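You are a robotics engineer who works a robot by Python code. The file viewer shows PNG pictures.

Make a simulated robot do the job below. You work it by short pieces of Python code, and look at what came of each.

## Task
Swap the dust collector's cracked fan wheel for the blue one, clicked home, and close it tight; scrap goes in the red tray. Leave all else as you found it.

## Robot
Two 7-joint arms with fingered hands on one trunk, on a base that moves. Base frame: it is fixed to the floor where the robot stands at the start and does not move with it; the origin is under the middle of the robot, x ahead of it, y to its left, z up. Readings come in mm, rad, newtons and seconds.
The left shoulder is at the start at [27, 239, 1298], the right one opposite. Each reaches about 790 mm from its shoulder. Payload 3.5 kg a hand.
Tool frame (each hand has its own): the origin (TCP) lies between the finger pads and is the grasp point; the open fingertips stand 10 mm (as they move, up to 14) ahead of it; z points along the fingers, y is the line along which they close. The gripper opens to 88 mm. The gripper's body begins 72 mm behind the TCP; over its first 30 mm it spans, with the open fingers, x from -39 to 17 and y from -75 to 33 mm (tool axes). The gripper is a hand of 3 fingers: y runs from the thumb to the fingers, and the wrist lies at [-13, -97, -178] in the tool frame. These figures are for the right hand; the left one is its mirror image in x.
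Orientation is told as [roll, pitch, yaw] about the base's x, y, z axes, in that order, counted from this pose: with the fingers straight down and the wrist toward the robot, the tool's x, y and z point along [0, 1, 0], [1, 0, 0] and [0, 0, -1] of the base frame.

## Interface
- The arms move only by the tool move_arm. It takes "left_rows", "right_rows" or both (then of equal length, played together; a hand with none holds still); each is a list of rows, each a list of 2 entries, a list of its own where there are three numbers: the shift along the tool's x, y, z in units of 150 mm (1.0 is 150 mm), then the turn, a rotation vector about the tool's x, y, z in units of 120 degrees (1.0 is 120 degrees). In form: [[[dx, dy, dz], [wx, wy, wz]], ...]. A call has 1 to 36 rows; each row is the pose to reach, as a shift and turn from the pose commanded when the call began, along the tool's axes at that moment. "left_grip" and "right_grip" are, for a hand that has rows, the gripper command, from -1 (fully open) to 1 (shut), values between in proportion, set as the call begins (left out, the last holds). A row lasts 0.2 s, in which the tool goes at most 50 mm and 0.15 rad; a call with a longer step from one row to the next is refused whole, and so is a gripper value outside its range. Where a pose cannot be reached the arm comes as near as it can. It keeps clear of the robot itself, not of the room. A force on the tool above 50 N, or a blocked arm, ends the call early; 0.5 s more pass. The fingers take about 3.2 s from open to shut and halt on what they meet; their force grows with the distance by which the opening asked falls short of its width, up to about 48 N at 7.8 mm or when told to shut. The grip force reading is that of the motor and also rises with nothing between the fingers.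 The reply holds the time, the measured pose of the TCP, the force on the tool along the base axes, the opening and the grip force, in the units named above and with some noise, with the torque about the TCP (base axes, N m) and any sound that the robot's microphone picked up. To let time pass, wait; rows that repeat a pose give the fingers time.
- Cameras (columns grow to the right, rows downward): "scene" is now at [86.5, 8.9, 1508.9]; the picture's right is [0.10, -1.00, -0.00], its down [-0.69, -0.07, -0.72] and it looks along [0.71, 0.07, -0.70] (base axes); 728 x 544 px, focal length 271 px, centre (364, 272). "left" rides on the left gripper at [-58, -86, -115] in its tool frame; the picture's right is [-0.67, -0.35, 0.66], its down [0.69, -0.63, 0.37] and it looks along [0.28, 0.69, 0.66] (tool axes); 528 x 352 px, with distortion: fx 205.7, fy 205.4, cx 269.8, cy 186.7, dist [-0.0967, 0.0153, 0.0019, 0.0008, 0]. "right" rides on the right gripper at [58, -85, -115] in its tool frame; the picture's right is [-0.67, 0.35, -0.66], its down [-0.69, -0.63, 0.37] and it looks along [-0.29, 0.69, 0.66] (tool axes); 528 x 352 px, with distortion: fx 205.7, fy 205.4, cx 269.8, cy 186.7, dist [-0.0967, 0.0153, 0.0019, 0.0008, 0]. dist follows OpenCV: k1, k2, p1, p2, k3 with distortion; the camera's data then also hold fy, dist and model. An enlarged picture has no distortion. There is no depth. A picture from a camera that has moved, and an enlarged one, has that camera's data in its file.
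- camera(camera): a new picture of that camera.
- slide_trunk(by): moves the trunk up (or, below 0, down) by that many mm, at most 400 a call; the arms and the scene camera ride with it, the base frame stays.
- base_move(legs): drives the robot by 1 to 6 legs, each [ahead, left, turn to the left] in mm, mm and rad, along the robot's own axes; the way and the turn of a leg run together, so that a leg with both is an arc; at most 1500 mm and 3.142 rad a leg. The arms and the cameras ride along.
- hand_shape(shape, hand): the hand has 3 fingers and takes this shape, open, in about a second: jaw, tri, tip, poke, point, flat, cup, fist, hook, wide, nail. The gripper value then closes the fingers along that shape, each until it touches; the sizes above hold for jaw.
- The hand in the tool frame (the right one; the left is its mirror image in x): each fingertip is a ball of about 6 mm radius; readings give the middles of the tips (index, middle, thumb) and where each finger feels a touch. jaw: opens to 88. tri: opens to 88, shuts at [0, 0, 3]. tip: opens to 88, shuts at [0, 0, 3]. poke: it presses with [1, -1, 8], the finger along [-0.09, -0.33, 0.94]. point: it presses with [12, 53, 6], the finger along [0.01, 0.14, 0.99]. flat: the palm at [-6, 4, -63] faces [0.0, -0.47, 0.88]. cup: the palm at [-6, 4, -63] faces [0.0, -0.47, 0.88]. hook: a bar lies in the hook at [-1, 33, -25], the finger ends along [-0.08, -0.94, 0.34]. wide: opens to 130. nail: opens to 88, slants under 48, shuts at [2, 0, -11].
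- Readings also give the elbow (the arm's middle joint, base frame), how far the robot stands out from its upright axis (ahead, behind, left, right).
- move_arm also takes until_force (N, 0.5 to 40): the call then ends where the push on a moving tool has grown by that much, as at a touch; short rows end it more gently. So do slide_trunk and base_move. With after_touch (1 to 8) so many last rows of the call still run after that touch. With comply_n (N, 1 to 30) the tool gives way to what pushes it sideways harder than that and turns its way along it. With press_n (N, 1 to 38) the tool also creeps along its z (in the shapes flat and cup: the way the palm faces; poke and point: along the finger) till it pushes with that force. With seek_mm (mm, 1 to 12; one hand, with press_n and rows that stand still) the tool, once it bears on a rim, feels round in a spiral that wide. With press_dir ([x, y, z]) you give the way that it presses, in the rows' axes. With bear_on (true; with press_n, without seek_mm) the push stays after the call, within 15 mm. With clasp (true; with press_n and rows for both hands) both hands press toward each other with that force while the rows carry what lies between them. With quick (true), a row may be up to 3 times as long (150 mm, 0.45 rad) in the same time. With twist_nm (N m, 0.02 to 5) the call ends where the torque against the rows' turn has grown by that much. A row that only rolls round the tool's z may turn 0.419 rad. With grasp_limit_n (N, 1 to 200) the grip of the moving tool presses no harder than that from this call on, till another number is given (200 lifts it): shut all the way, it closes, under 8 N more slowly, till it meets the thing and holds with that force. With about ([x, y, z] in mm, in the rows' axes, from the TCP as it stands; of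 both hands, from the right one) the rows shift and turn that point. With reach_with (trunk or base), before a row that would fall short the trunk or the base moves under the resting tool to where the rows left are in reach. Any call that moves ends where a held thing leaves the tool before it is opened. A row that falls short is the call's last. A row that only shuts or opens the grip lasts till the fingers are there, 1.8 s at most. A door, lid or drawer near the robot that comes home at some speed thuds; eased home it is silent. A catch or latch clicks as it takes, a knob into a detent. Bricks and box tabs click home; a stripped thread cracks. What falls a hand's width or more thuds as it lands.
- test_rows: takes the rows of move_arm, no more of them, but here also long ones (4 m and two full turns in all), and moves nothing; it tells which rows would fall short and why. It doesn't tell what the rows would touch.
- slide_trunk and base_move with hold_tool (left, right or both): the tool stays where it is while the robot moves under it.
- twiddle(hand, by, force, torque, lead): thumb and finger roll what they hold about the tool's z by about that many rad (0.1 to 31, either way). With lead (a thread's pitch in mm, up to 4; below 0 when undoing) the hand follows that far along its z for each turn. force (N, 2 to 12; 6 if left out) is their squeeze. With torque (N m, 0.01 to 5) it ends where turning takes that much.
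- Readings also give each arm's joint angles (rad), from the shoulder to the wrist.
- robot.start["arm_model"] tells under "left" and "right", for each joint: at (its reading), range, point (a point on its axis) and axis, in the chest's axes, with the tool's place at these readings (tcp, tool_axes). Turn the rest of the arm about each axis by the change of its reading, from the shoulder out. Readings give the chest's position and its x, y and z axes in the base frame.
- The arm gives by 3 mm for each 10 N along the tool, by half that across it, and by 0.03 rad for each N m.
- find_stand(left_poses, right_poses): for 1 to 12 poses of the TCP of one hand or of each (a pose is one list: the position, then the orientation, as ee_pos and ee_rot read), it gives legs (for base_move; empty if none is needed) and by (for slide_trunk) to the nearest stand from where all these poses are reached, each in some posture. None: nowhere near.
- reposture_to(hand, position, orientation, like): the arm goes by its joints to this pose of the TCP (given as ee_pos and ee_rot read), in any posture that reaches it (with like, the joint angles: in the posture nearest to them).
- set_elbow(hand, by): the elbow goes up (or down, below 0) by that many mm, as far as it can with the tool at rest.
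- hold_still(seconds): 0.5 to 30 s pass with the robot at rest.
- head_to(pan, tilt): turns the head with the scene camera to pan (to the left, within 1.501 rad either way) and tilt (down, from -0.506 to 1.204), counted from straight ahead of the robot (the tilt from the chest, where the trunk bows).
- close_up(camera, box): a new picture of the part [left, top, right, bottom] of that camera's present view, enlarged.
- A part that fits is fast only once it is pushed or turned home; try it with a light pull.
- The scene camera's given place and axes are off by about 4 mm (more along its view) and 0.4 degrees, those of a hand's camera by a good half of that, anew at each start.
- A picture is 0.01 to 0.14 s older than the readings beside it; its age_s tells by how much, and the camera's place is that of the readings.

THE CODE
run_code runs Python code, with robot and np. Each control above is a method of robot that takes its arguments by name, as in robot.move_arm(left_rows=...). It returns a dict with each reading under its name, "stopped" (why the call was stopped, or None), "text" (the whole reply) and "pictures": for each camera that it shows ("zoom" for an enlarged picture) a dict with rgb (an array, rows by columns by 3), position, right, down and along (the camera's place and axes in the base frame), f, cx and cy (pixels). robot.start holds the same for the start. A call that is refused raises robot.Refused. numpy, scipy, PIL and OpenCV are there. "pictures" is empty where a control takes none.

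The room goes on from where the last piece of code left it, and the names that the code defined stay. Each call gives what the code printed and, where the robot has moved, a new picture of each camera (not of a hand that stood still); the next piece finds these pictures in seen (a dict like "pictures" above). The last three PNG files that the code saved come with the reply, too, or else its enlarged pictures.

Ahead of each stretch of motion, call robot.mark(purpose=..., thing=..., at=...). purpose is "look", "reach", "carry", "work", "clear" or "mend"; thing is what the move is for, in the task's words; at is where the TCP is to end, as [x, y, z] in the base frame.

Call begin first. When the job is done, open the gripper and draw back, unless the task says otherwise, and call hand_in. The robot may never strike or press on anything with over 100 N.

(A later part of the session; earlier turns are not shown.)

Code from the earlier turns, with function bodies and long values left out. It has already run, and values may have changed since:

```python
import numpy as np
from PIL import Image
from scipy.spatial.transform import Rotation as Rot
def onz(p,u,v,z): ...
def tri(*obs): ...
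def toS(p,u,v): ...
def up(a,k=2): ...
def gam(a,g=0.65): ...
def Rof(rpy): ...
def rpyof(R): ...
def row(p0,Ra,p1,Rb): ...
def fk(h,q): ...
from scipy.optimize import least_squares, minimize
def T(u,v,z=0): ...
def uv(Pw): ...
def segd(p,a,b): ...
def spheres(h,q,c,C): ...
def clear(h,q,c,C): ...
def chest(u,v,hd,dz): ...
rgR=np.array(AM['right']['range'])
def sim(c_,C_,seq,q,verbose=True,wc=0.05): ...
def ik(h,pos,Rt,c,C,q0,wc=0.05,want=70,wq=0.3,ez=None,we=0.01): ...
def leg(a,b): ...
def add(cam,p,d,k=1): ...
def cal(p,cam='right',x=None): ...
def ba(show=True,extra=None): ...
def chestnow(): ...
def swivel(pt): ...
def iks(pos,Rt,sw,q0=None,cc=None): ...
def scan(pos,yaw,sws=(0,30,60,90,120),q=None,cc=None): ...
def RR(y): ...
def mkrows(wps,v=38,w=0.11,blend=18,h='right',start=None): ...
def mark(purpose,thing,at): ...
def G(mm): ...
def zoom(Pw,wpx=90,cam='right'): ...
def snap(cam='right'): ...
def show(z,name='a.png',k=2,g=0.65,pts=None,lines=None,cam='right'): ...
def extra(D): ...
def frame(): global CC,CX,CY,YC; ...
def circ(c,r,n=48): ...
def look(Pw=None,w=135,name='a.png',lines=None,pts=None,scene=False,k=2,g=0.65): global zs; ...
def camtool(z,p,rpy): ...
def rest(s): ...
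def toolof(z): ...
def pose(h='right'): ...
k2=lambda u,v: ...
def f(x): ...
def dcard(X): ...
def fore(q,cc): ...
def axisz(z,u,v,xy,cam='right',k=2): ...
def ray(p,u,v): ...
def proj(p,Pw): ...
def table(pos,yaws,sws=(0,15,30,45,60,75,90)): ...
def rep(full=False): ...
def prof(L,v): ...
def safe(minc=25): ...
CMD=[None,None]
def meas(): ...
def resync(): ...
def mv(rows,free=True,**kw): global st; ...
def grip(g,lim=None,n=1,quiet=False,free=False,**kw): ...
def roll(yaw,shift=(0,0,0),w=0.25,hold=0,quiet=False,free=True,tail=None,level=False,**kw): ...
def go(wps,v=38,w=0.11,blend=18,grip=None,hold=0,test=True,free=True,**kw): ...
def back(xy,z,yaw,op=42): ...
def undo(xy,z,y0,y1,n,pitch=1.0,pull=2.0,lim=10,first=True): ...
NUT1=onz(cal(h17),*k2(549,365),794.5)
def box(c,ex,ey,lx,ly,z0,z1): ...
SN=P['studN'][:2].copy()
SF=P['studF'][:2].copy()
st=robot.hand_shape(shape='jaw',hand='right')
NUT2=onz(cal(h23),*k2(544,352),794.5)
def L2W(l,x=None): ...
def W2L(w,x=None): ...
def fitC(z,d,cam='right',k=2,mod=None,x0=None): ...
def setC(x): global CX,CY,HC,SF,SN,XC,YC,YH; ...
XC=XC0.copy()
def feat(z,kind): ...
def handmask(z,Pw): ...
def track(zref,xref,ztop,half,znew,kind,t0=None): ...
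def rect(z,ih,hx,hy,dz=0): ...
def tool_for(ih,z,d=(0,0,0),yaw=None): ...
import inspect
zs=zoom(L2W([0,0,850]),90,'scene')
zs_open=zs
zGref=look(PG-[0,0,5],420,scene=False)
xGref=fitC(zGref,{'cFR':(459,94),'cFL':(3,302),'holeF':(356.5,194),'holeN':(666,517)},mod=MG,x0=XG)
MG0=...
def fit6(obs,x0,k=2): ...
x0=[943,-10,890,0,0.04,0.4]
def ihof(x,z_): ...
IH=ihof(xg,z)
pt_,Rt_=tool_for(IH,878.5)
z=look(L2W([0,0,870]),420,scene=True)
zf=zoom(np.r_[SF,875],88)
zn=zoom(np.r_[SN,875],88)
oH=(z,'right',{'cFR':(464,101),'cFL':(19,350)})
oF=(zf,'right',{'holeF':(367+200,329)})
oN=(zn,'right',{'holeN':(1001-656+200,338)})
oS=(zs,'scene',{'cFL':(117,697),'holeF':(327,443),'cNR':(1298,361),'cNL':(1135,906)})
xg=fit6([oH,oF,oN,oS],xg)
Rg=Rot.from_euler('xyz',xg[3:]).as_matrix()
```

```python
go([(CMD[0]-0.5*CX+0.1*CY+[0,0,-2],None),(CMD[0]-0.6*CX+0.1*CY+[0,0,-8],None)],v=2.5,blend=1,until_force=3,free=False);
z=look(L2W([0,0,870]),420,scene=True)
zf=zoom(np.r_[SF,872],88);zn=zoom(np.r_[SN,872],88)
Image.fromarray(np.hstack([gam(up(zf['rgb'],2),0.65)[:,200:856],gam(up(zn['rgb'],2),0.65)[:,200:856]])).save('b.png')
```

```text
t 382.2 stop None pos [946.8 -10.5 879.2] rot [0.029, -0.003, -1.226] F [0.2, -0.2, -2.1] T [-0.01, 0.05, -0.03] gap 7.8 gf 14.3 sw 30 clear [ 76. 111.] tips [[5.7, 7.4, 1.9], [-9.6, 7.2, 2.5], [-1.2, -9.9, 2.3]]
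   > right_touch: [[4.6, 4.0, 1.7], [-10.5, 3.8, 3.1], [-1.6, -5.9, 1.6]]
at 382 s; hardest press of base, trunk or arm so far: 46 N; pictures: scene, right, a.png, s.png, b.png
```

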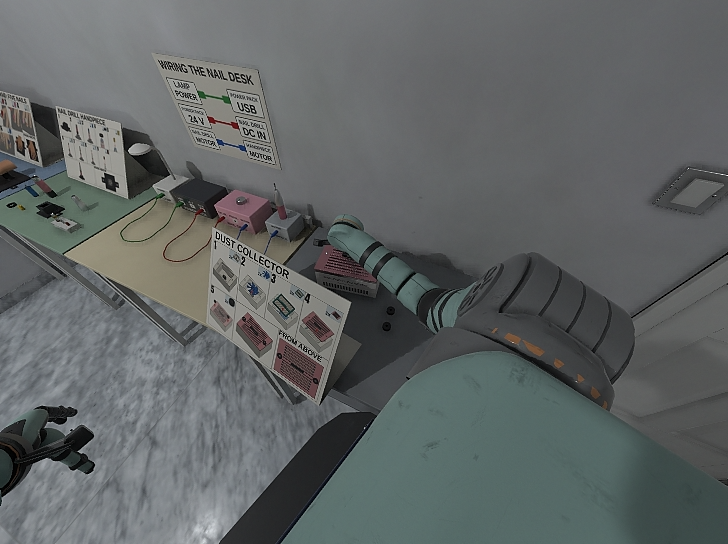

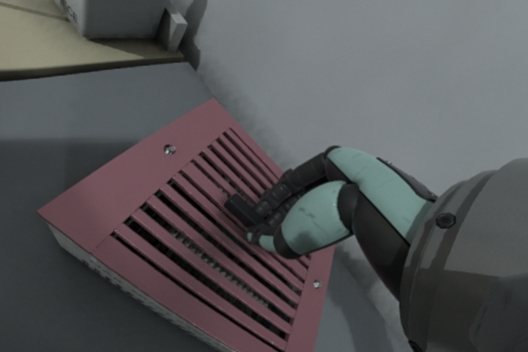

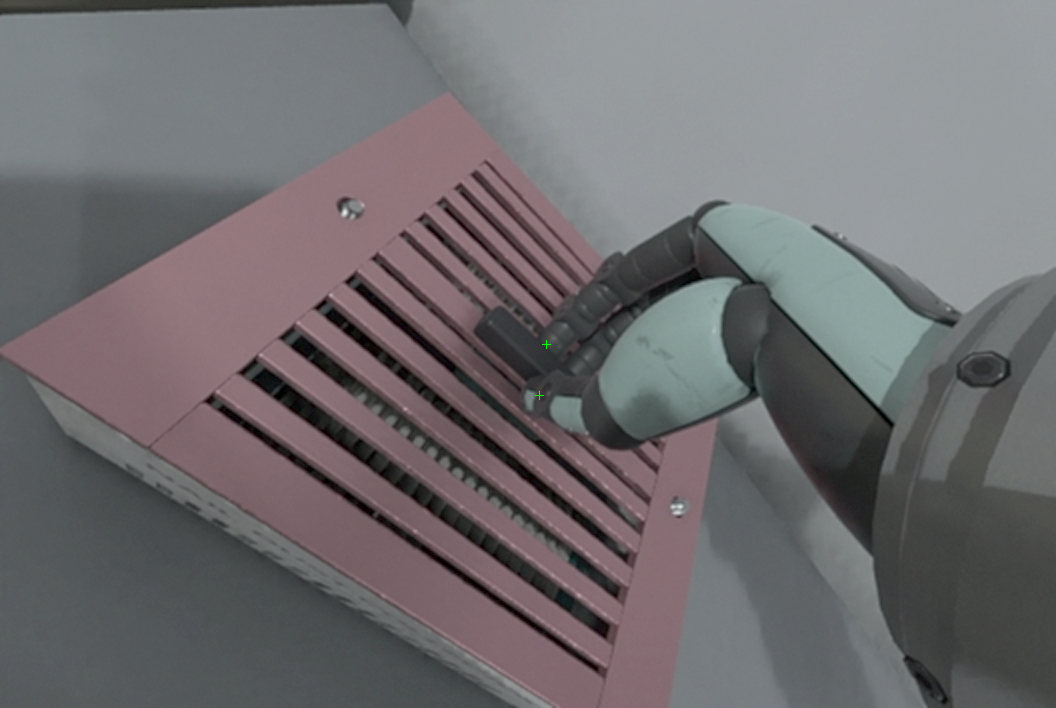

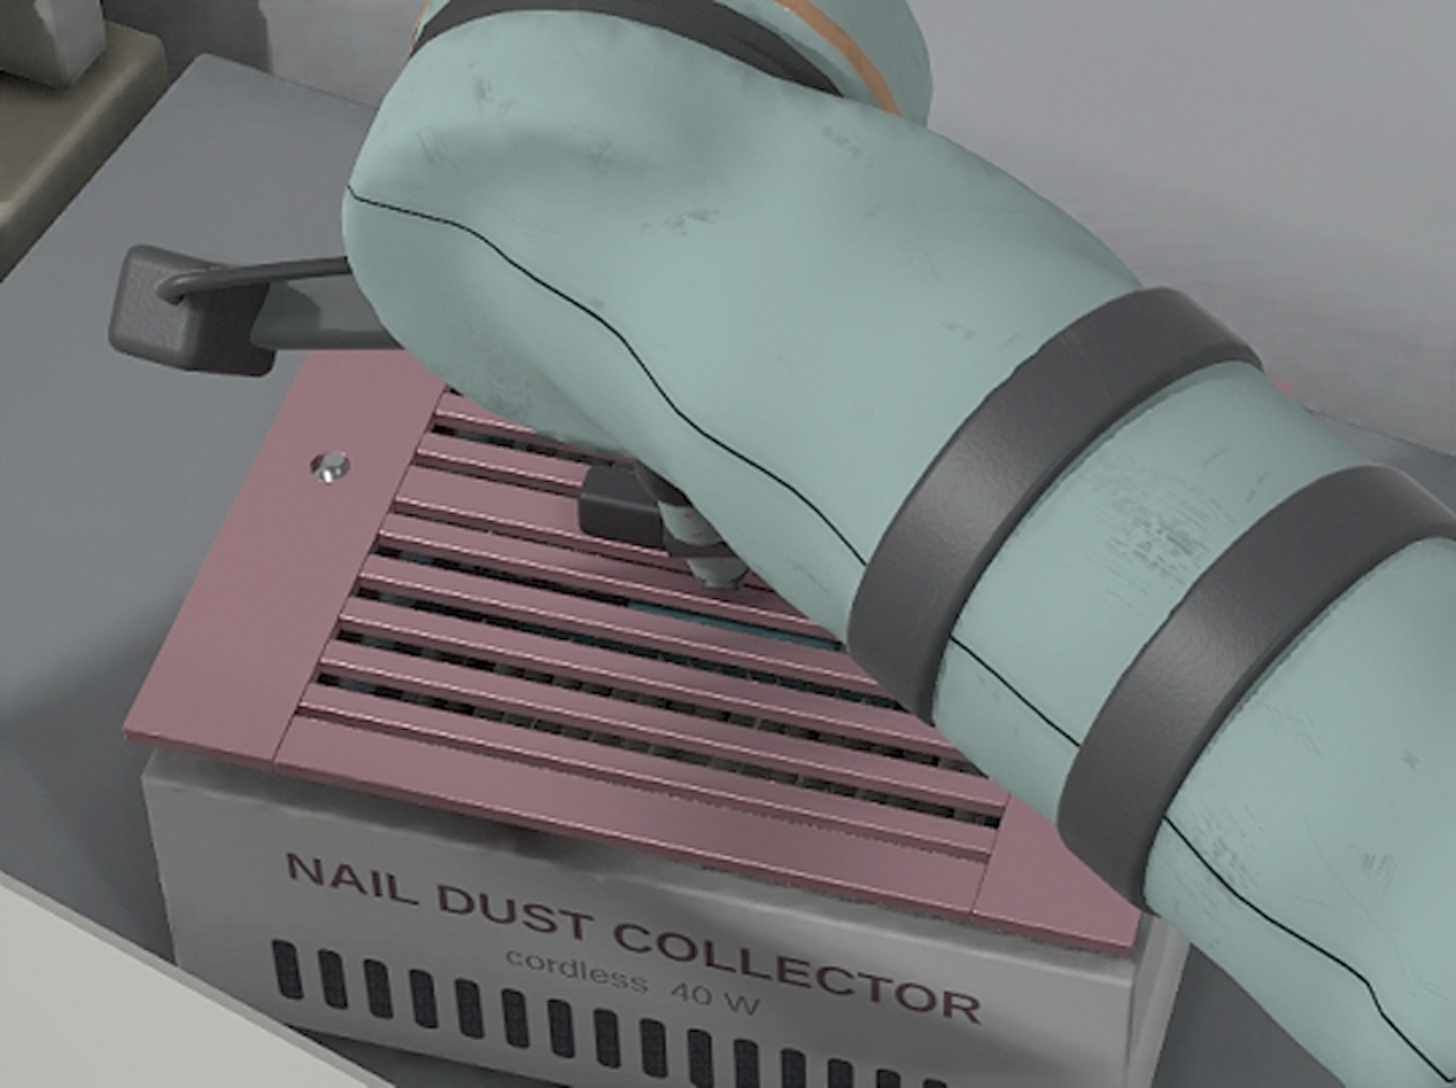

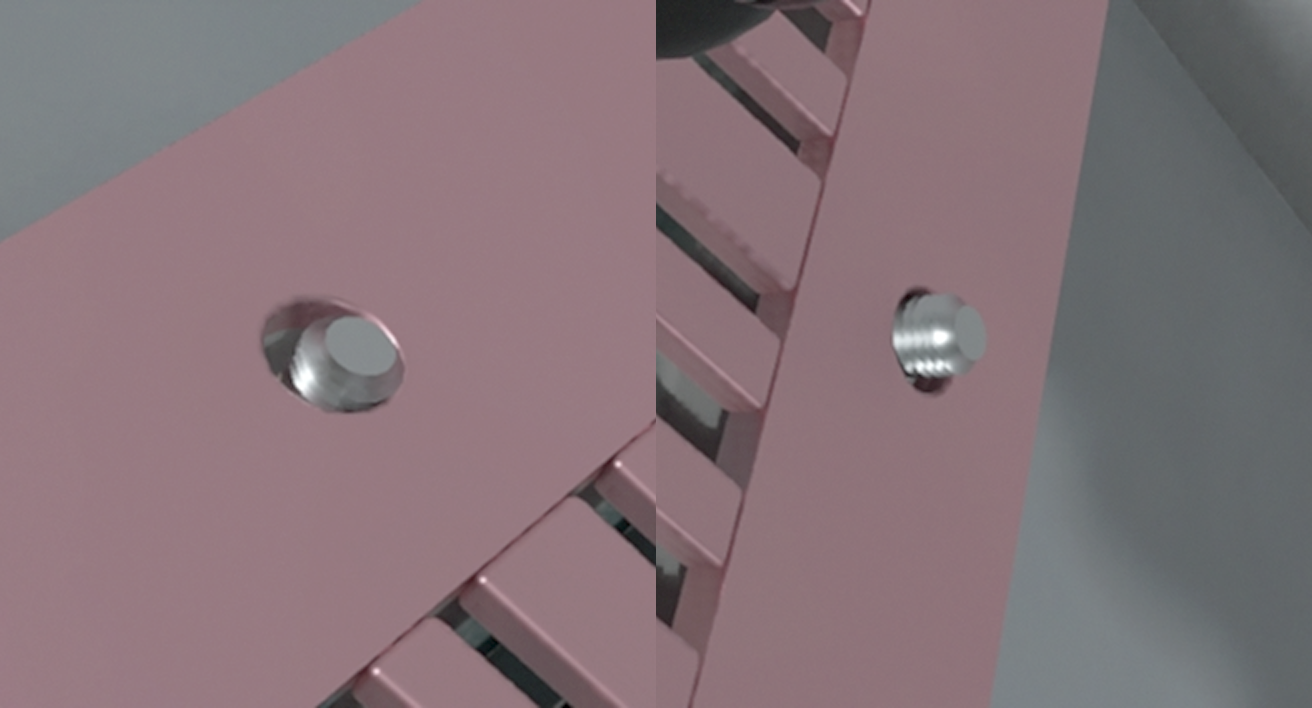

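```python
go([(CMD[0]-0.3*CX+[0,0,-11],None)],v=3,until_force=3.5,free=False)
if st['right_ee_pos'][2]<871.5:
    mark('clear','grille',np.r_[CMD[0][:2],900])
    grip(G(30));safe()
    go([(np.r_[CMD[0][:2],890],None),(np.r_[CMD[0][:2],905]-30*CX,-1.1)],v=25,blend=8);safe()
    z=look(L2W([0,0,860]),350,scene=True)
print(NUT1,NUT2,uv(np.r_[NUT1[:2],790]),uv(np.r_[NUT2[:2],790]))
```

```text
t 383.7 stop None pos [946.5 -10.7 868.4] rot [0.028, -0.002, -1.226] F [0.1, -0.8, -1.6] T [0.01, -0.01, 0.05] gap 8.7 gf 14.0 sw 31 clear [ 76. 111.] tips [[5.7, 7.4, 1.9], [-9.6, 7.2, 2.5], [-0.1, -10.7, 1.7]]
   > right_touch: [[4.6, 4.1, 2.0], [-10.0, 4.2, 3.7], [0.2, -6.5, 2.4]]
t 385.1 stop None pos [946.1 -10.6 868.5] rot [0.029, -0.003, -1.226] F [0.5, -0.3, 0.5] T [0.02, -0.02, 0.0] gap 30.4 gf 0.0 sw 31 clear [ 76. 111.] tips [[5.5, 20.6, 3.6], [-9.9, 20.7, 2.6], [0.0, -20.1, 2.0]]
   > right_mean force: [0.11, -0.19, -0.57]
   > right_touch: [-, [-13.2, 19.1, 9.0], -]
t 386.6 stop None pos [918.4 -21.2 906.4] rot [-0.002, 0.001, -1.099] F [0.8, 0.0, -0.5] T [-0.01, 0.02, 0.01] gap 31.3 gf 0.1 sw 33 clear [100. 108.] tips [[5.5, 20.6, 3.6], [-10.1, 21.4, 3.1], [0.0, -20.1, 2.0]]
[762.   44.1 794.5] [745.7  97.4 794.5] [392.9 269.5 790. ] [385.6 214.3 790. ]
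at 387 s; hardest press of base, trunk or arm so far: 46 N; pictures: scene, right, a.png, s.png
```

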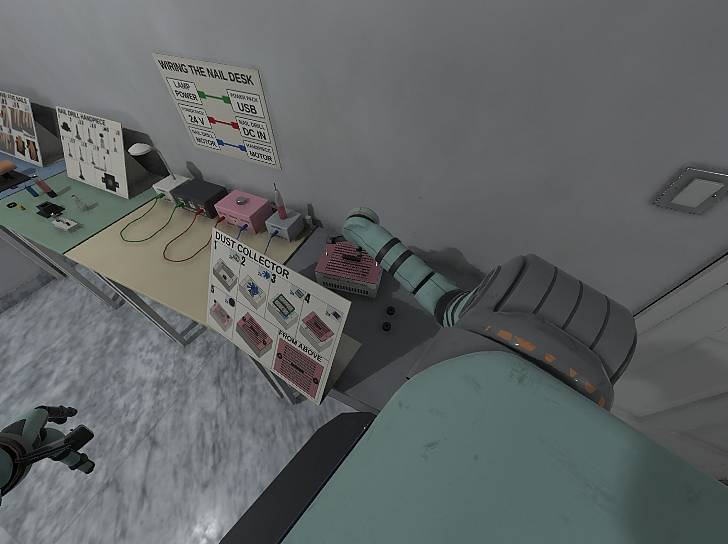

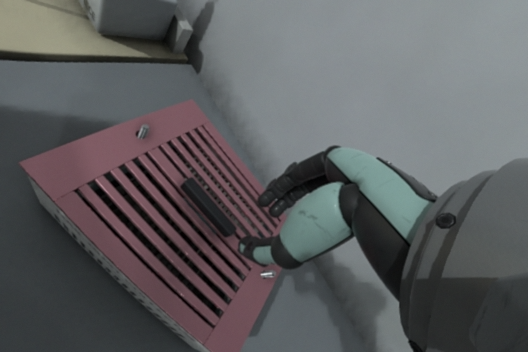

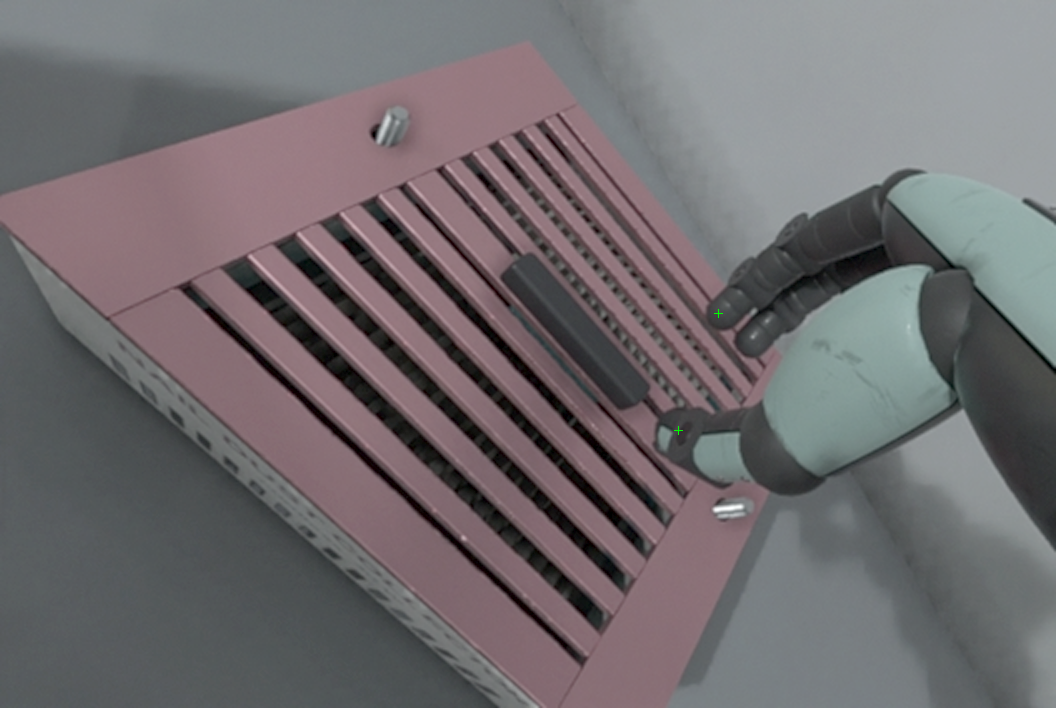

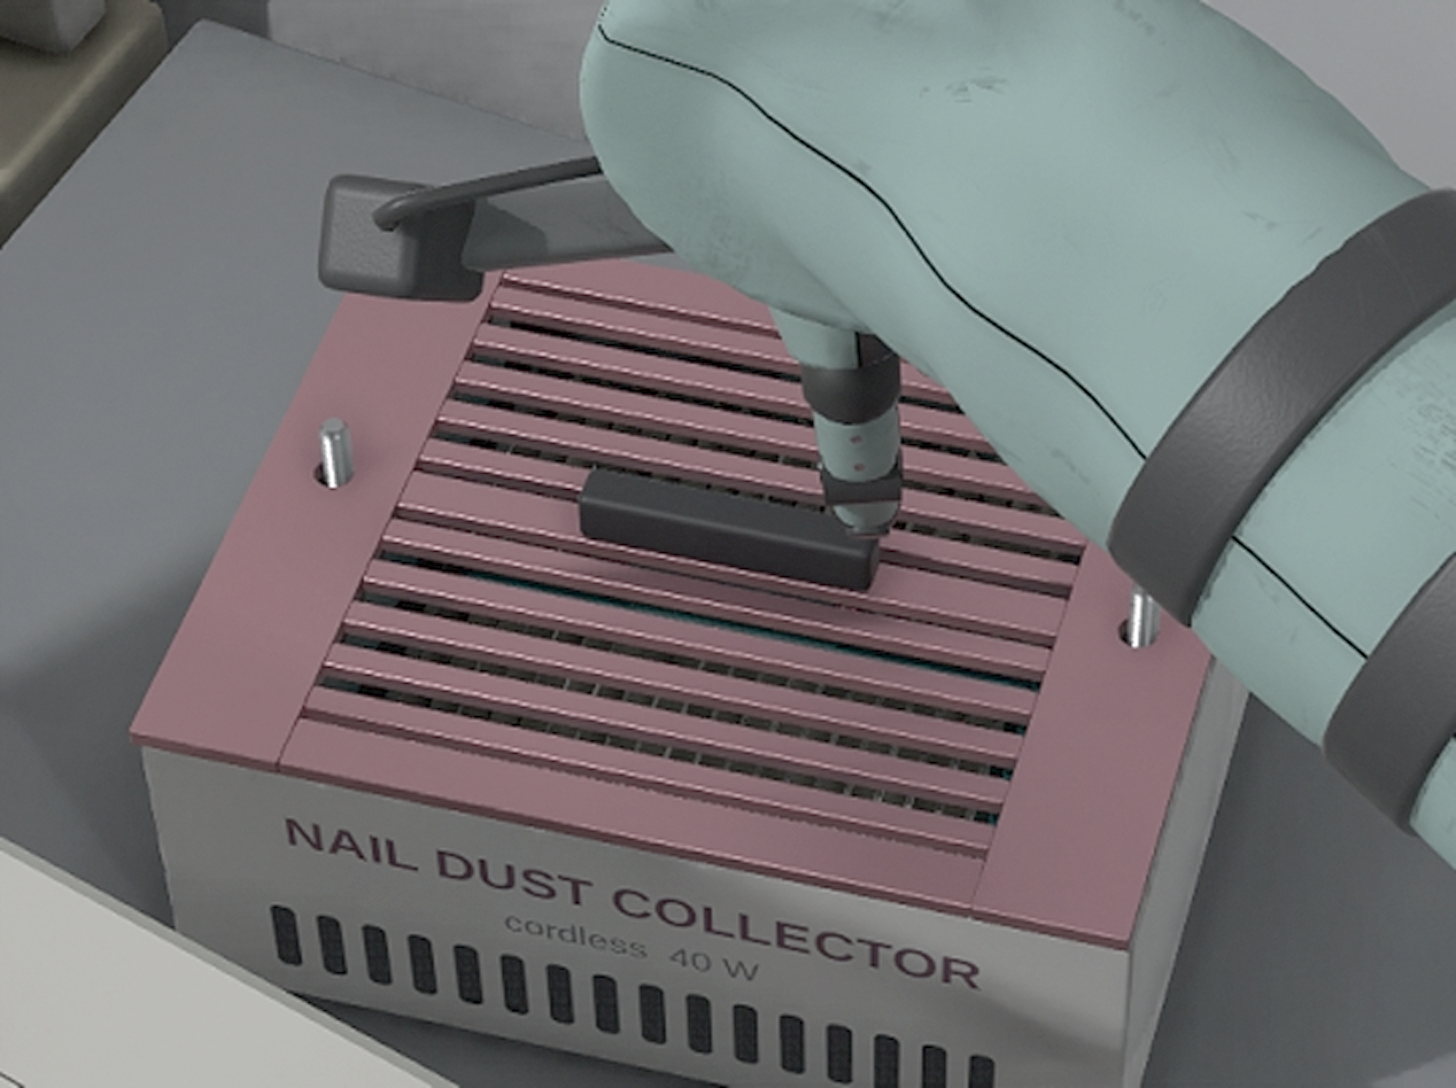

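```python
table(np.r_[NUT2[:2],792],[0.3,-0.2,-0.6])
table(np.r_[SF,875],[0.38,0.1,-0.2,-0.5,-0.9,-1.2,-1.42,-1.6])
table(np.r_[SN,875],[0.9,0.7,0.38,-0.2,-0.9,-1.42,-1.7,-1.9])
snap('scene');zs=zoom((NUT1+NUT2)/2,60,'scene')
show(zs,'s.png',cam='scene',lines=[circ(np.r_[NUT1[:2],794.3],12.5),circ(np.r_[NUT2[:2],794.3],12.5)],g=0.5)
print(rgR)
```

```text
[385.6 214.3 792. ] (0, 15, 30, 45, 60, 75, 90)
 0.30   58 ( 1.2 -1.8 -0.8)   58 ( 1.2 -1.6 -0.7)   58 ( 1.3 -1.4 -0.7)   58 ( 1.3 -1.2 -0.6)   58 ( 1.3 -1.0 -0.5)   58 ( 1.3 -0.8 -0.5)   58 ( 1.3 -0.5 -0.4) wall 243 q4 1.74
-0.20   80 ( 0.9 -1.3 -0.5)   80 ( 0.9 -1.2 -0.3)   80 ( 0.8 -1.1 -0.1)   80 ( 0.8 -0.9  0.1)   80 ( 0.7 -0.8  0.3)   80 ( 0.5 -0.7  0.6)   80 ( 0.4 -0.6  1.0) wall 279 q4 1.87
-0.60   54 ( 0.5 -1.1  0.0)   54 ( 0.4 -1.0  0.3)   54 ( 0.4 -1.0  0.6)   54 ( 0.3 -1.0  0.8)   54 ( 0.3 -1.0  1.1)   54 ( 0.2 -1.0  1.4)   54 ( 0.2 -1.0  1.7) wall 266 q4 1.93
[645.2 339.5 875. ] (0, 15, 30, 45, 60, 75, 90)
 0.38   54 ( 1.0 -1.5 -0.8)   75 ( 1.2 -1.4 -0.7)   96 ( 1.4 -1.3 -0.7)  117 ( 1.5 -1.2 -0.7)  137 ( 1.7 -1.0 -0.7)  154 ( 1.9 -0.9 -0.7)  167 ( 2.2 -0.8 -0.8) wall 111 q4 0.78
 0.10   43 ( 0.8 -1.4 -0.5)   71 ( 1.0 -1.3 -0.4)   99 ( 1.1 -1.2 -0.3)  123 ( 1.3 -1.1 -0.2)  142 ( 1.4 -0.9 -0.2)  146 ( 1.6 -0.8 -0.2)  146 ( 1.7 -0.6 -0.2) wall 137 q4 0.99
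-0.20   38 ( 0.6 -1.3 -0.1)   66 ( 0.7 -1.2  0.0)   91 ( 0.9 -1.1  0.2)  113 ( 1.0 -1.0  0.3)  123 ( 1.1 -0.9  0.4)  123 ( 1.1 -0.8  0.5)  123 ( 1.2 -0.6  0.6) wall 154 q4 1.12
-0.50   24 ( 0.4 -1.2  0.3)   52 ( 0.5 -1.2  0.5)   77 ( 0.6 -1.2  0.6)   99 ( 0.7 -1.1  0.8)  108 ( 0.8 -1.0  0.9)  108 ( 0.9 -0.9  1.1)  108 ( 0.9 -0.8  1.2) wall 145 q4 1.19
-0.90    5 ( 0.1 -1.3  0.9)   32 ( 0.2 -1.3  1.0)   56 ( 0.4 -1.4  1.2)   79 ( 0.5 -1.3  1.4)   88 ( 0.7 -1.3  1.5)   88 ( 0.8 -1.2  1.6)   88 ( 0.9 -1.1  1.8) wall 132 q4 1.18
-1.20   -7 (-0.1 -1.4  1.3)   18 ( 0.1 -1.5  1.4)   44 ( 0.3 -1.5  1.6)   67 ( 0.5 -1.5  1.7)   71 ( 0.7 -1.5  1.9)   71 ( 0.8 -1.5  2.0)   71 ( 1.0 -1.4  2.1) wall 127 q4 1.09
-1.42   -5 (-0.1 -1.5  1.6)   14 ( 0.1 -1.6  1.7)   37 ( 0.3 -1.7  1.9)   60 ( 0.5 -1.7  2.0)   64 ( 0.7 -1.6  2.1)   64 ( 0.9 -1.6  2.2)   64 ( 1.1 -1.5  2.3) wall 126 q4 0.98
-1.60   -1 (-0.1 -1.6  1.8)   12 ( 0.1 -1.7  1.9)   33 ( 0.4 -1.7  2.1)   55 ( 0.6 -1.7  2.2)   61 ( 0.8 -1.7  2.3)   61 ( 1.0 -1.7  2.4)   61 ( 1.2 -1.6  2.4) wall 126 q4 0.85
[482.6 367.6 875. ] (0, 15, 30, 45, 60, 75, 90)
 0.90  110 ( 1.4 -2.2 -1.0)  138 ( 1.6 -2.1 -1.0)  164 ( 1.7 -1.9 -1.0)  185 ( 1.9 -1.8 -1.1)  195 ( 2.1 -1.6 -1.1)  195 ( 2.2 -1.5 -1.2)  195 ( 2.4 -1.3 -1.3) wall 41 q4 0.91
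 0.70  110 ( 1.4 -2.1 -0.9)  142 ( 1.5 -2.0 -0.9)  171 ( 1.7 -1.8 -0.9)  196 ( 1.8 -1.6 -0.9)  201 ( 2.0 -1.5 -1.0)  201 ( 2.1 -1.3 -1.0)  201 ( 2.3 -1.1 -1.1) wall 55 q4 1.05
 0.38  113 ( 1.2 -1.9 -0.7)  151 ( 1.4 -1.8 -0.7)  183 ( 1.5 -1.6 -0.6)  209 ( 1.6 -1.4 -0.6)  214 ( 1.7 -1.2 -0.6)  214 ( 1.9 -1.0 -0.7)  214 ( 2.1 -0.9 -0.8) wall 82 q4 1.24
-0.20  115 ( 0.9 -1.6 -0.3)  146 ( 1.0 -1.5 -0.1)  170 ( 1.1 -1.3 -0.0)  171 ( 1.1 -1.2  0.1)  171 ( 1.2 -1.0  0.2)  171 ( 1.2 -0.8  0.3)  171 ( 1.2 -0.6  0.4) wall 126 q4 1.51
-0.90   82 ( 0.3 -1.4  0.5)  107 ( 0.4 -1.4  0.8)  125 ( 0.5 -1.4  1.0)  138 ( 0.6 -1.4  1.2)  139 ( 0.7 -1.3  1.3)  139 ( 0.7 -1.2  1.5)  139 ( 0.7 -1.1  1.7) wall 104 q4 1.64
-1.42   54 ( 0.0 -1.6  1.2)   78 ( 0.2 -1.7  1.5)   97 ( 0.4 -1.8  1.7)  112 ( 0.6 -1.8  1.9)  114 ( 0.7 -1.8  2.1)  114 ( 0.9 -1.7  2.2)  114 ( 1.0 -1.6  2.3) wall 97 q4 1.58
-1.70   42 (-0.0 -1.8  1.6)   67 ( 0.2 -1.9  1.8)   89 ( 0.5 -2.0  2.0)  106 ( 0.7 -2.0  2.2)  111 ( 0.9 -2.0  2.4)  111 ( 1.0 -1.9  2.5)  111 ( 1.1 -1.8  2.6) wall 100 q4 1.5
-1.90   36 ( 0.0 -1.9  1.9)   62 ( 0.3 -2.1  2.1)   85 ( 0.5 -2.1  2.3)  105 ( 0.8 -2.2  2.5)  113 ( 1.0 -2.1  2.6)  113 ( 1.1 -2.0  2.8)  113 ( 1.3 -1.9  2.8) wall 103 q4 1.42
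[[-1.2  3. ]
 [-0.4  2.6]
 [-2.6  2.6]
 [ 0.   2.5]
 [-2.9  2.9]
 [-2.9  2.9]
 [-3.   3. ]]
at 387 s; hardest press of base, trunk or arm so far: 46 N; pictures: s.png
```

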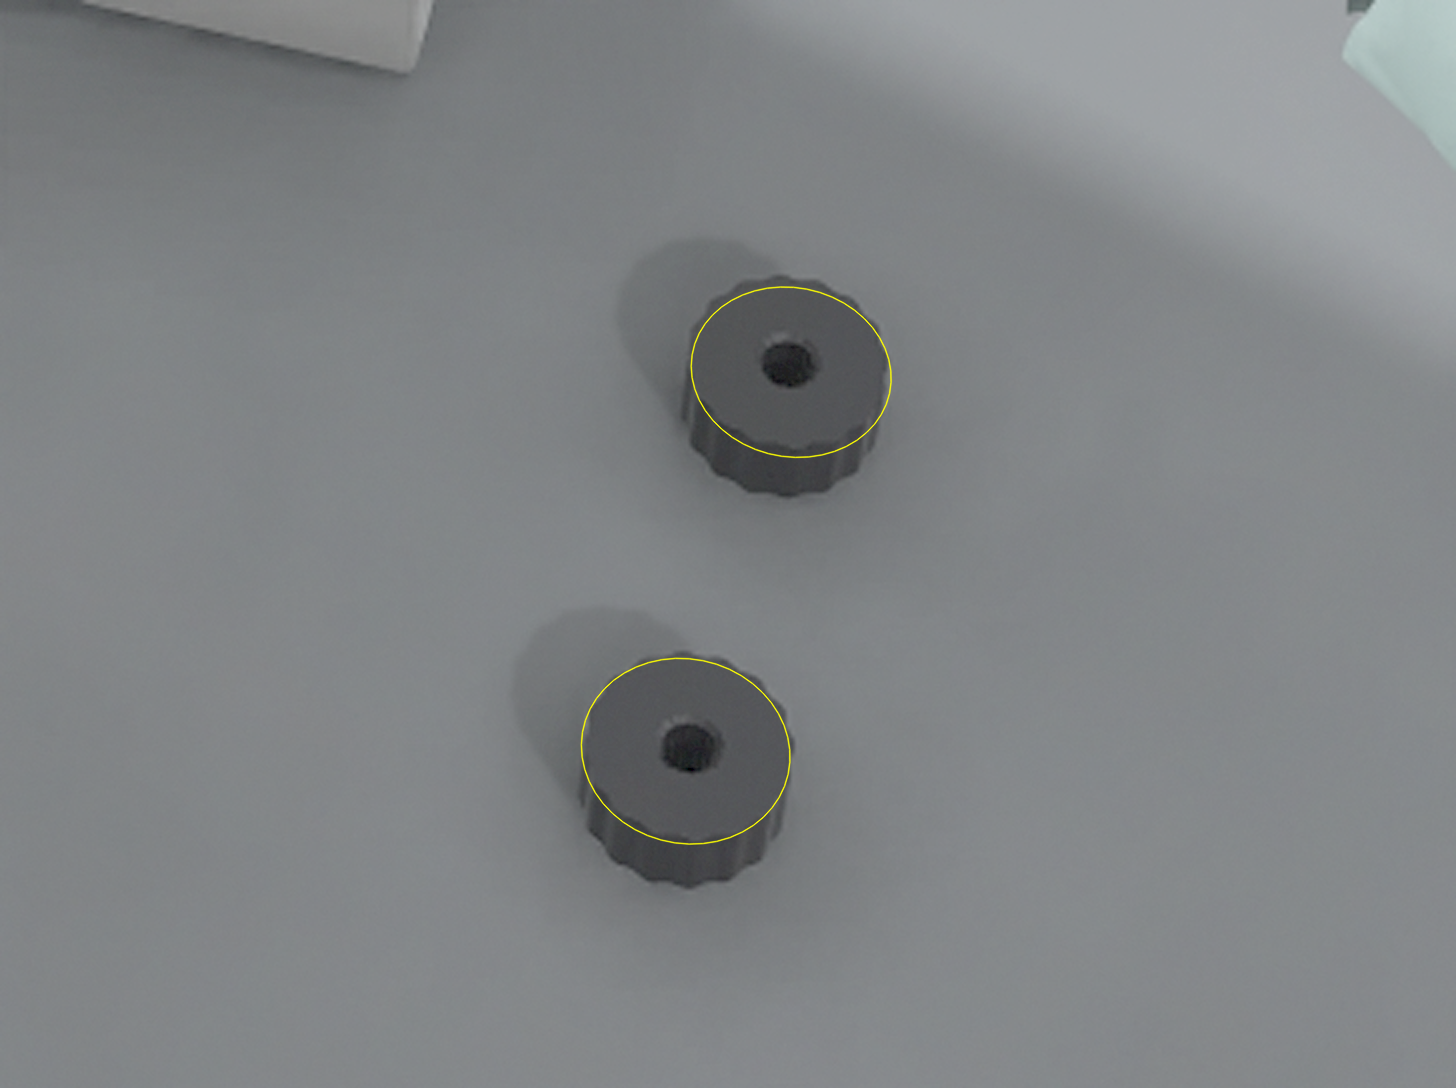

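```python
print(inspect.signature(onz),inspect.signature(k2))
N1=onz(cal(zs,'scene'),*k2(789,361),794.3);N2=onz(cal(zs,'scene'),*k2(690,744),794.3);print(N1,N2)
assert np.linalg.norm(N2[:2]-NUT2[:2])<4
N2m=np.r_[(N2[:2]+NUT2[:2])/2,792.5]
mark('reach','thumb nut',N2m)
st=robot.hand_shape(shape='tip',hand='right');rep()
go([(T(450,320,900),-0.45),(T(388,235,865),0.15),(N2m+[0,0,28],0.3)],v=36,w=0.12,grip=G(42));safe()
z=look(N2m,135,lines=[circ(np.r_[N2m[:2],794.3],12.5)])
```

```text
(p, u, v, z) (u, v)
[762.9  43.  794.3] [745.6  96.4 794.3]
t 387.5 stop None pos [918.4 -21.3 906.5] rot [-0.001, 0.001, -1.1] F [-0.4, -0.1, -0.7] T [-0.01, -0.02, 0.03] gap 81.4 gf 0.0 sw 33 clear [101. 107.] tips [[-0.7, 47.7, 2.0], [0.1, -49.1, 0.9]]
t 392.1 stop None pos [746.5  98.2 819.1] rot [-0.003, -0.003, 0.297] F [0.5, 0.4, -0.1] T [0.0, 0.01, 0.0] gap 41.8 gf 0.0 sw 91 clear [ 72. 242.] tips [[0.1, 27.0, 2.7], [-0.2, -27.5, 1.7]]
at 392 s; hardest press of base, trunk or arm so far: 46 N; pictures: scene, right, a.png
```

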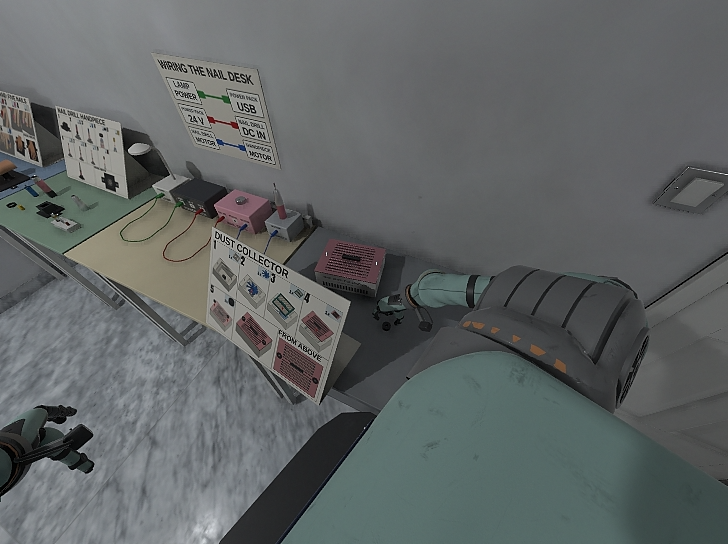

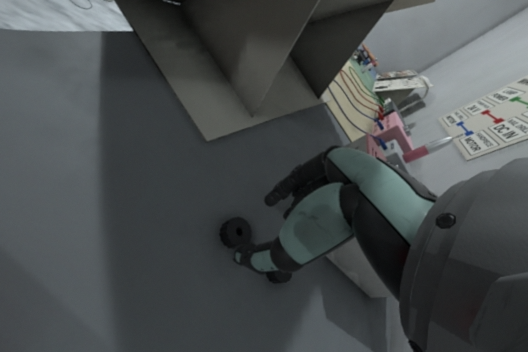

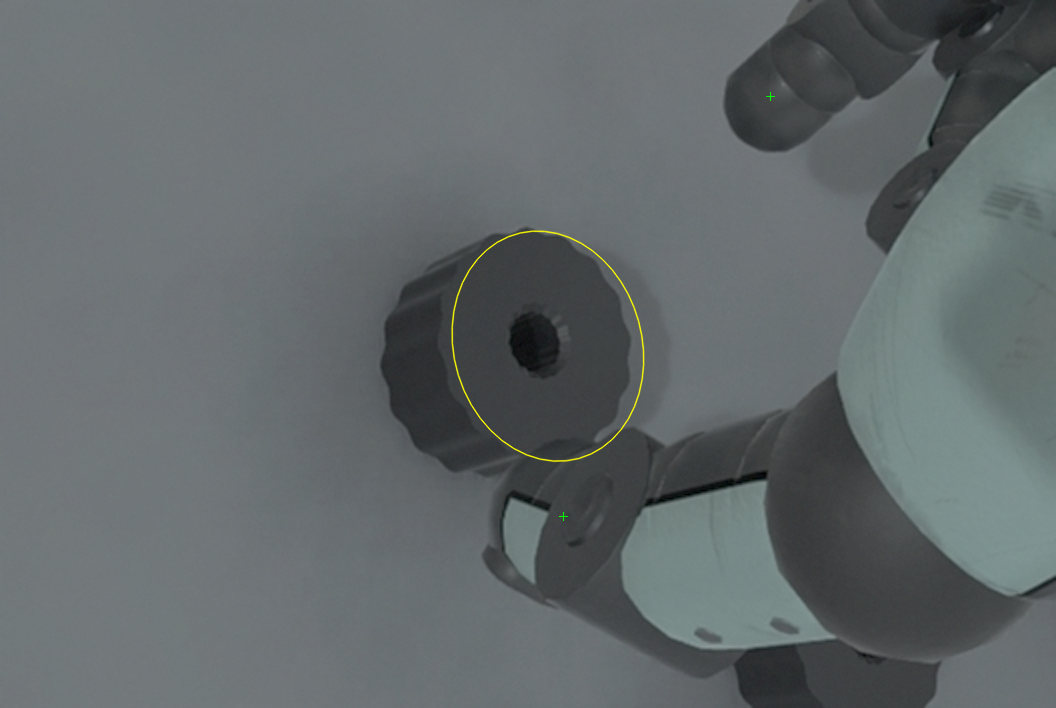

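```python
Nh=onz(cal(z),*k2(540,341),794.3);print(Nh,toolof(z)[0],CMD[0])
tgt=np.r_[Nh[:2]+0.5*(CMD[0]-toolof(z)[0])[:2],792.3];print(tgt)
go([(tgt,0.3)],v=14,until_force=4);safe()
z=look(np.r_[tgt[:2],790],135,lines=[circ(np.r_[Nh[:2],794.3],12.5)])
snap('scene');zs=zoom(np.r_[tgt[:2],800],60,'scene');show(zs,'s.png',cam='scene',g=0.5)
print(toolof(z)[0])
```

```text
[744.5  97.9 794.3] [746.5  98.2 819.1] [746.1  97.1 819.9]
[744.3  97.4 792.3]
t 393.6 stop None pos [744.9  98.3 791.3] rot [-0.003, -0.003, 0.295] F [-0.1, 0.2, 0.3] T [0.01, 0.0, 0.0] gap 41.8 gf 0.1 sw 91 clear [ 60. 244.] tips [[0.1, 27.0, 2.7], [-0.2, -27.5, 1.7]]
[744.9  98.3 791.3]
at 394 s; hardest press of base, trunk or arm so far: 46 N; pictures: scene, right, a.png, s.png
```

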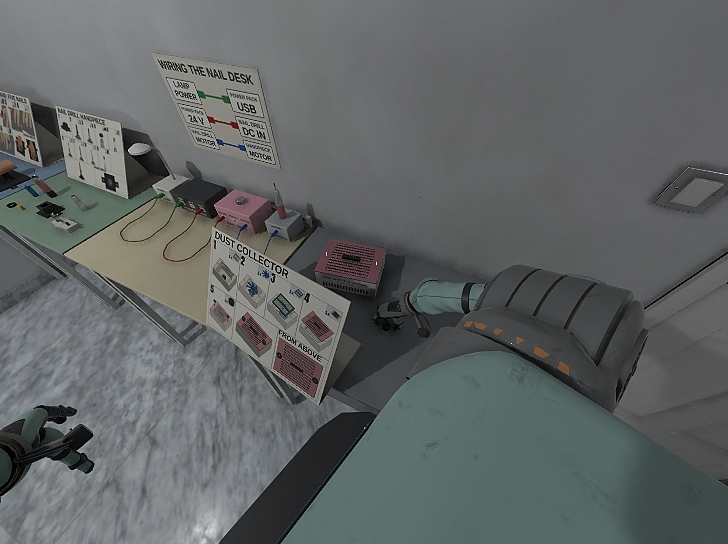

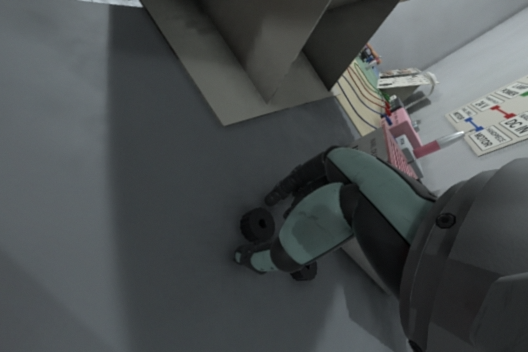

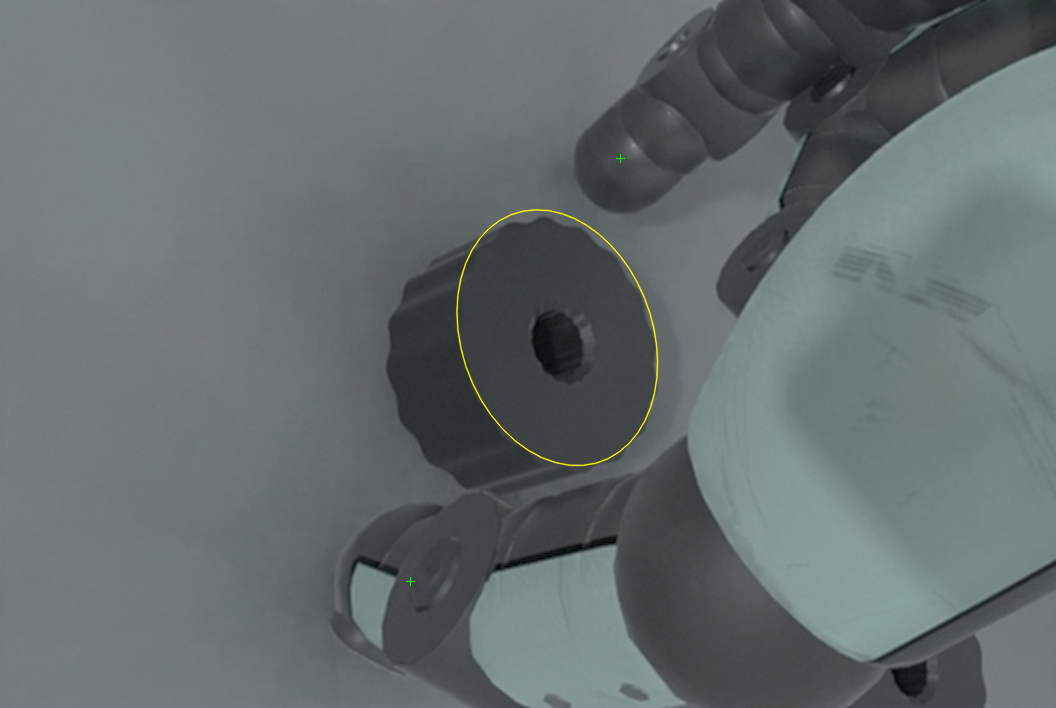

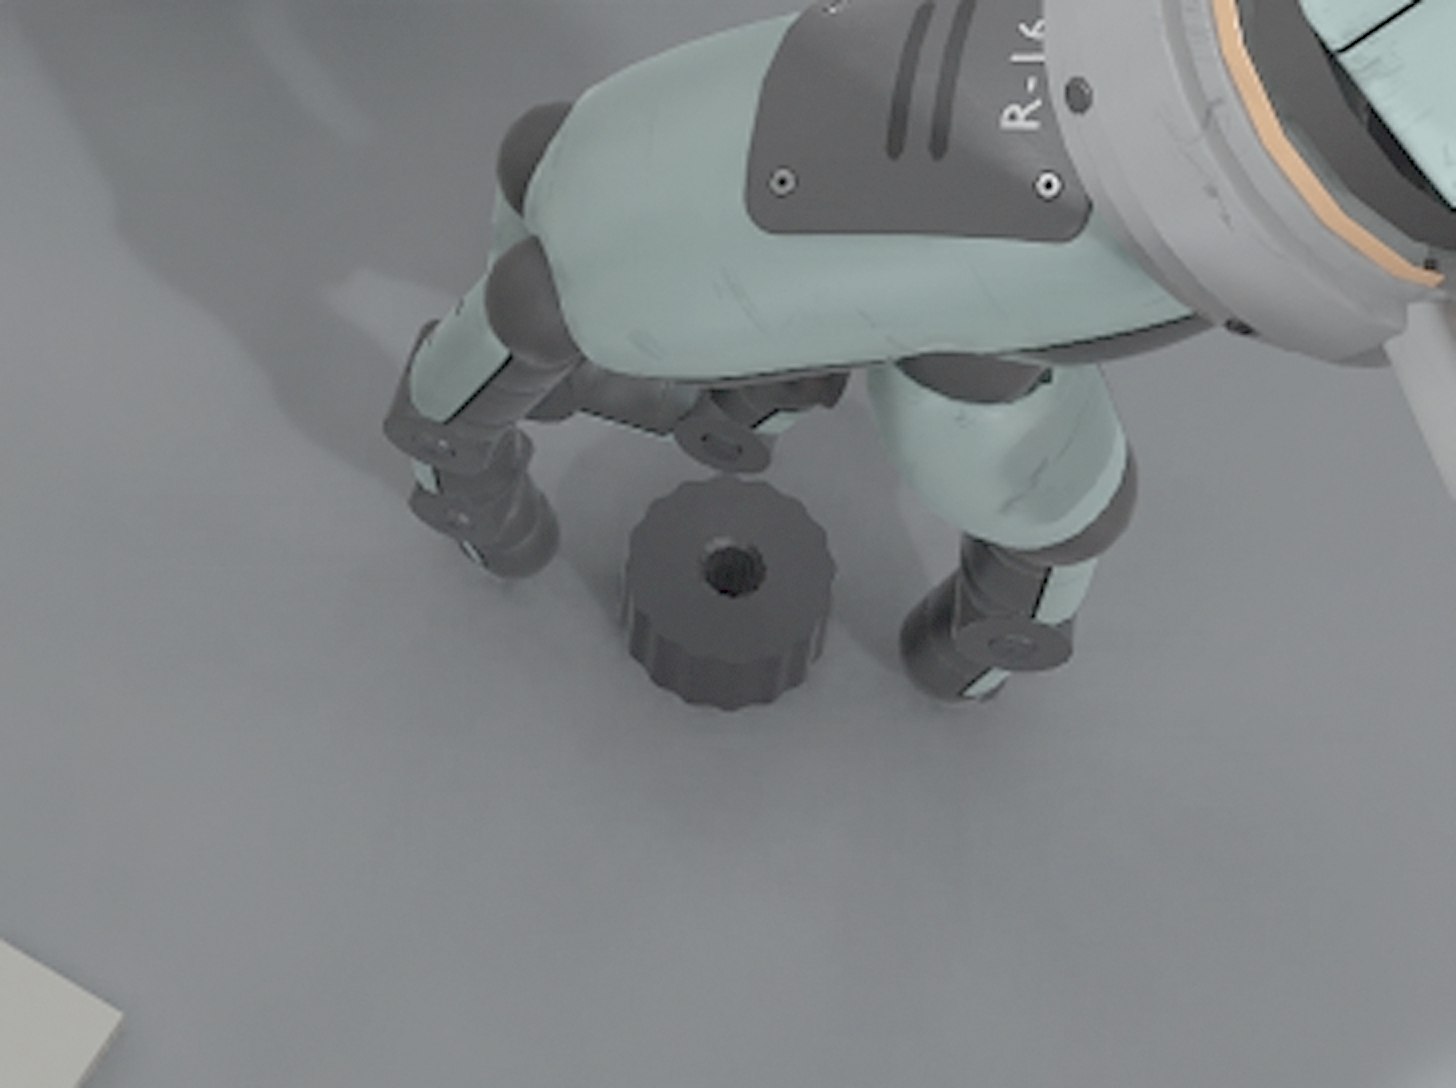

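```python
grip(1,lim=10,n=1);safe();rep(True)
def both(Pw,lines=None,w=100,ws=45):
    global z,zs
    z=look(Pw,w,lines=lines,g=0.5)
    snap('scene');zs=zoom(Pw,ws,'scene');show(zs,'s.png',cam='scene',g=0.5,lines=lines)
    print('tool',toolof(z)[0],rpyof(toolof(z)[1]).round(3).tolist(),'CMD',CMD[0])
both(np.r_[tgt[:2],790]);zNref,zsNref=z,zs
```

```text
t 395.3 stop None pos [744.7  98.2 791.3] rot [-0.003, -0.002, 0.296] F [0.0, -0.2, 0.2] T [-0.06, -0.01, 0.03] gap 19.9 gf 9.7 sw 91 clear [ 59. 244.] tips [[-0.6, 13.1, 3.8], [-0.7, -17.1, 2.5]]
   > right_mean force: [0.19, 0.19, 0.15]
   > right_touch: [[-0.6, 11.1, 2.4], -, [-0.6, -13.5, 1.8]]
t 395.3 stop None pos [744.7  98.2 791.3] rot [-0.003, -0.002, 0.296] F [0.0, -0.2, 0.2] T [-0.06, -0.01, 0.03] gap 19.9 gf 9.7 sw 91 clear [ 59. 244.] tips [[-0.6, 13.1, 3.8], [-0.7, -17.1, 2.5]]
   q [-0.41, 0.96, -0.26, 1.75, 1.26, -0.52, -0.33] elbow [  50.1  195.9 1126.6] uv [384.7 213.3 791.3] chest z 1291.4
   > right_mean force: [0.19, 0.19, 0.15]
   > right_touch: [[-0.6, 11.1, 2.4], -, [-0.6, -13.5, 1.8]]
tool [744.7  98.2 791.3] [-0.003, -0.002, 0.296] CMD [744.4  97.5 792.1]
at 395 s; hardest press of base, trunk or arm so far: 46 N; pictures: scene, right, a.png, s.png
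```

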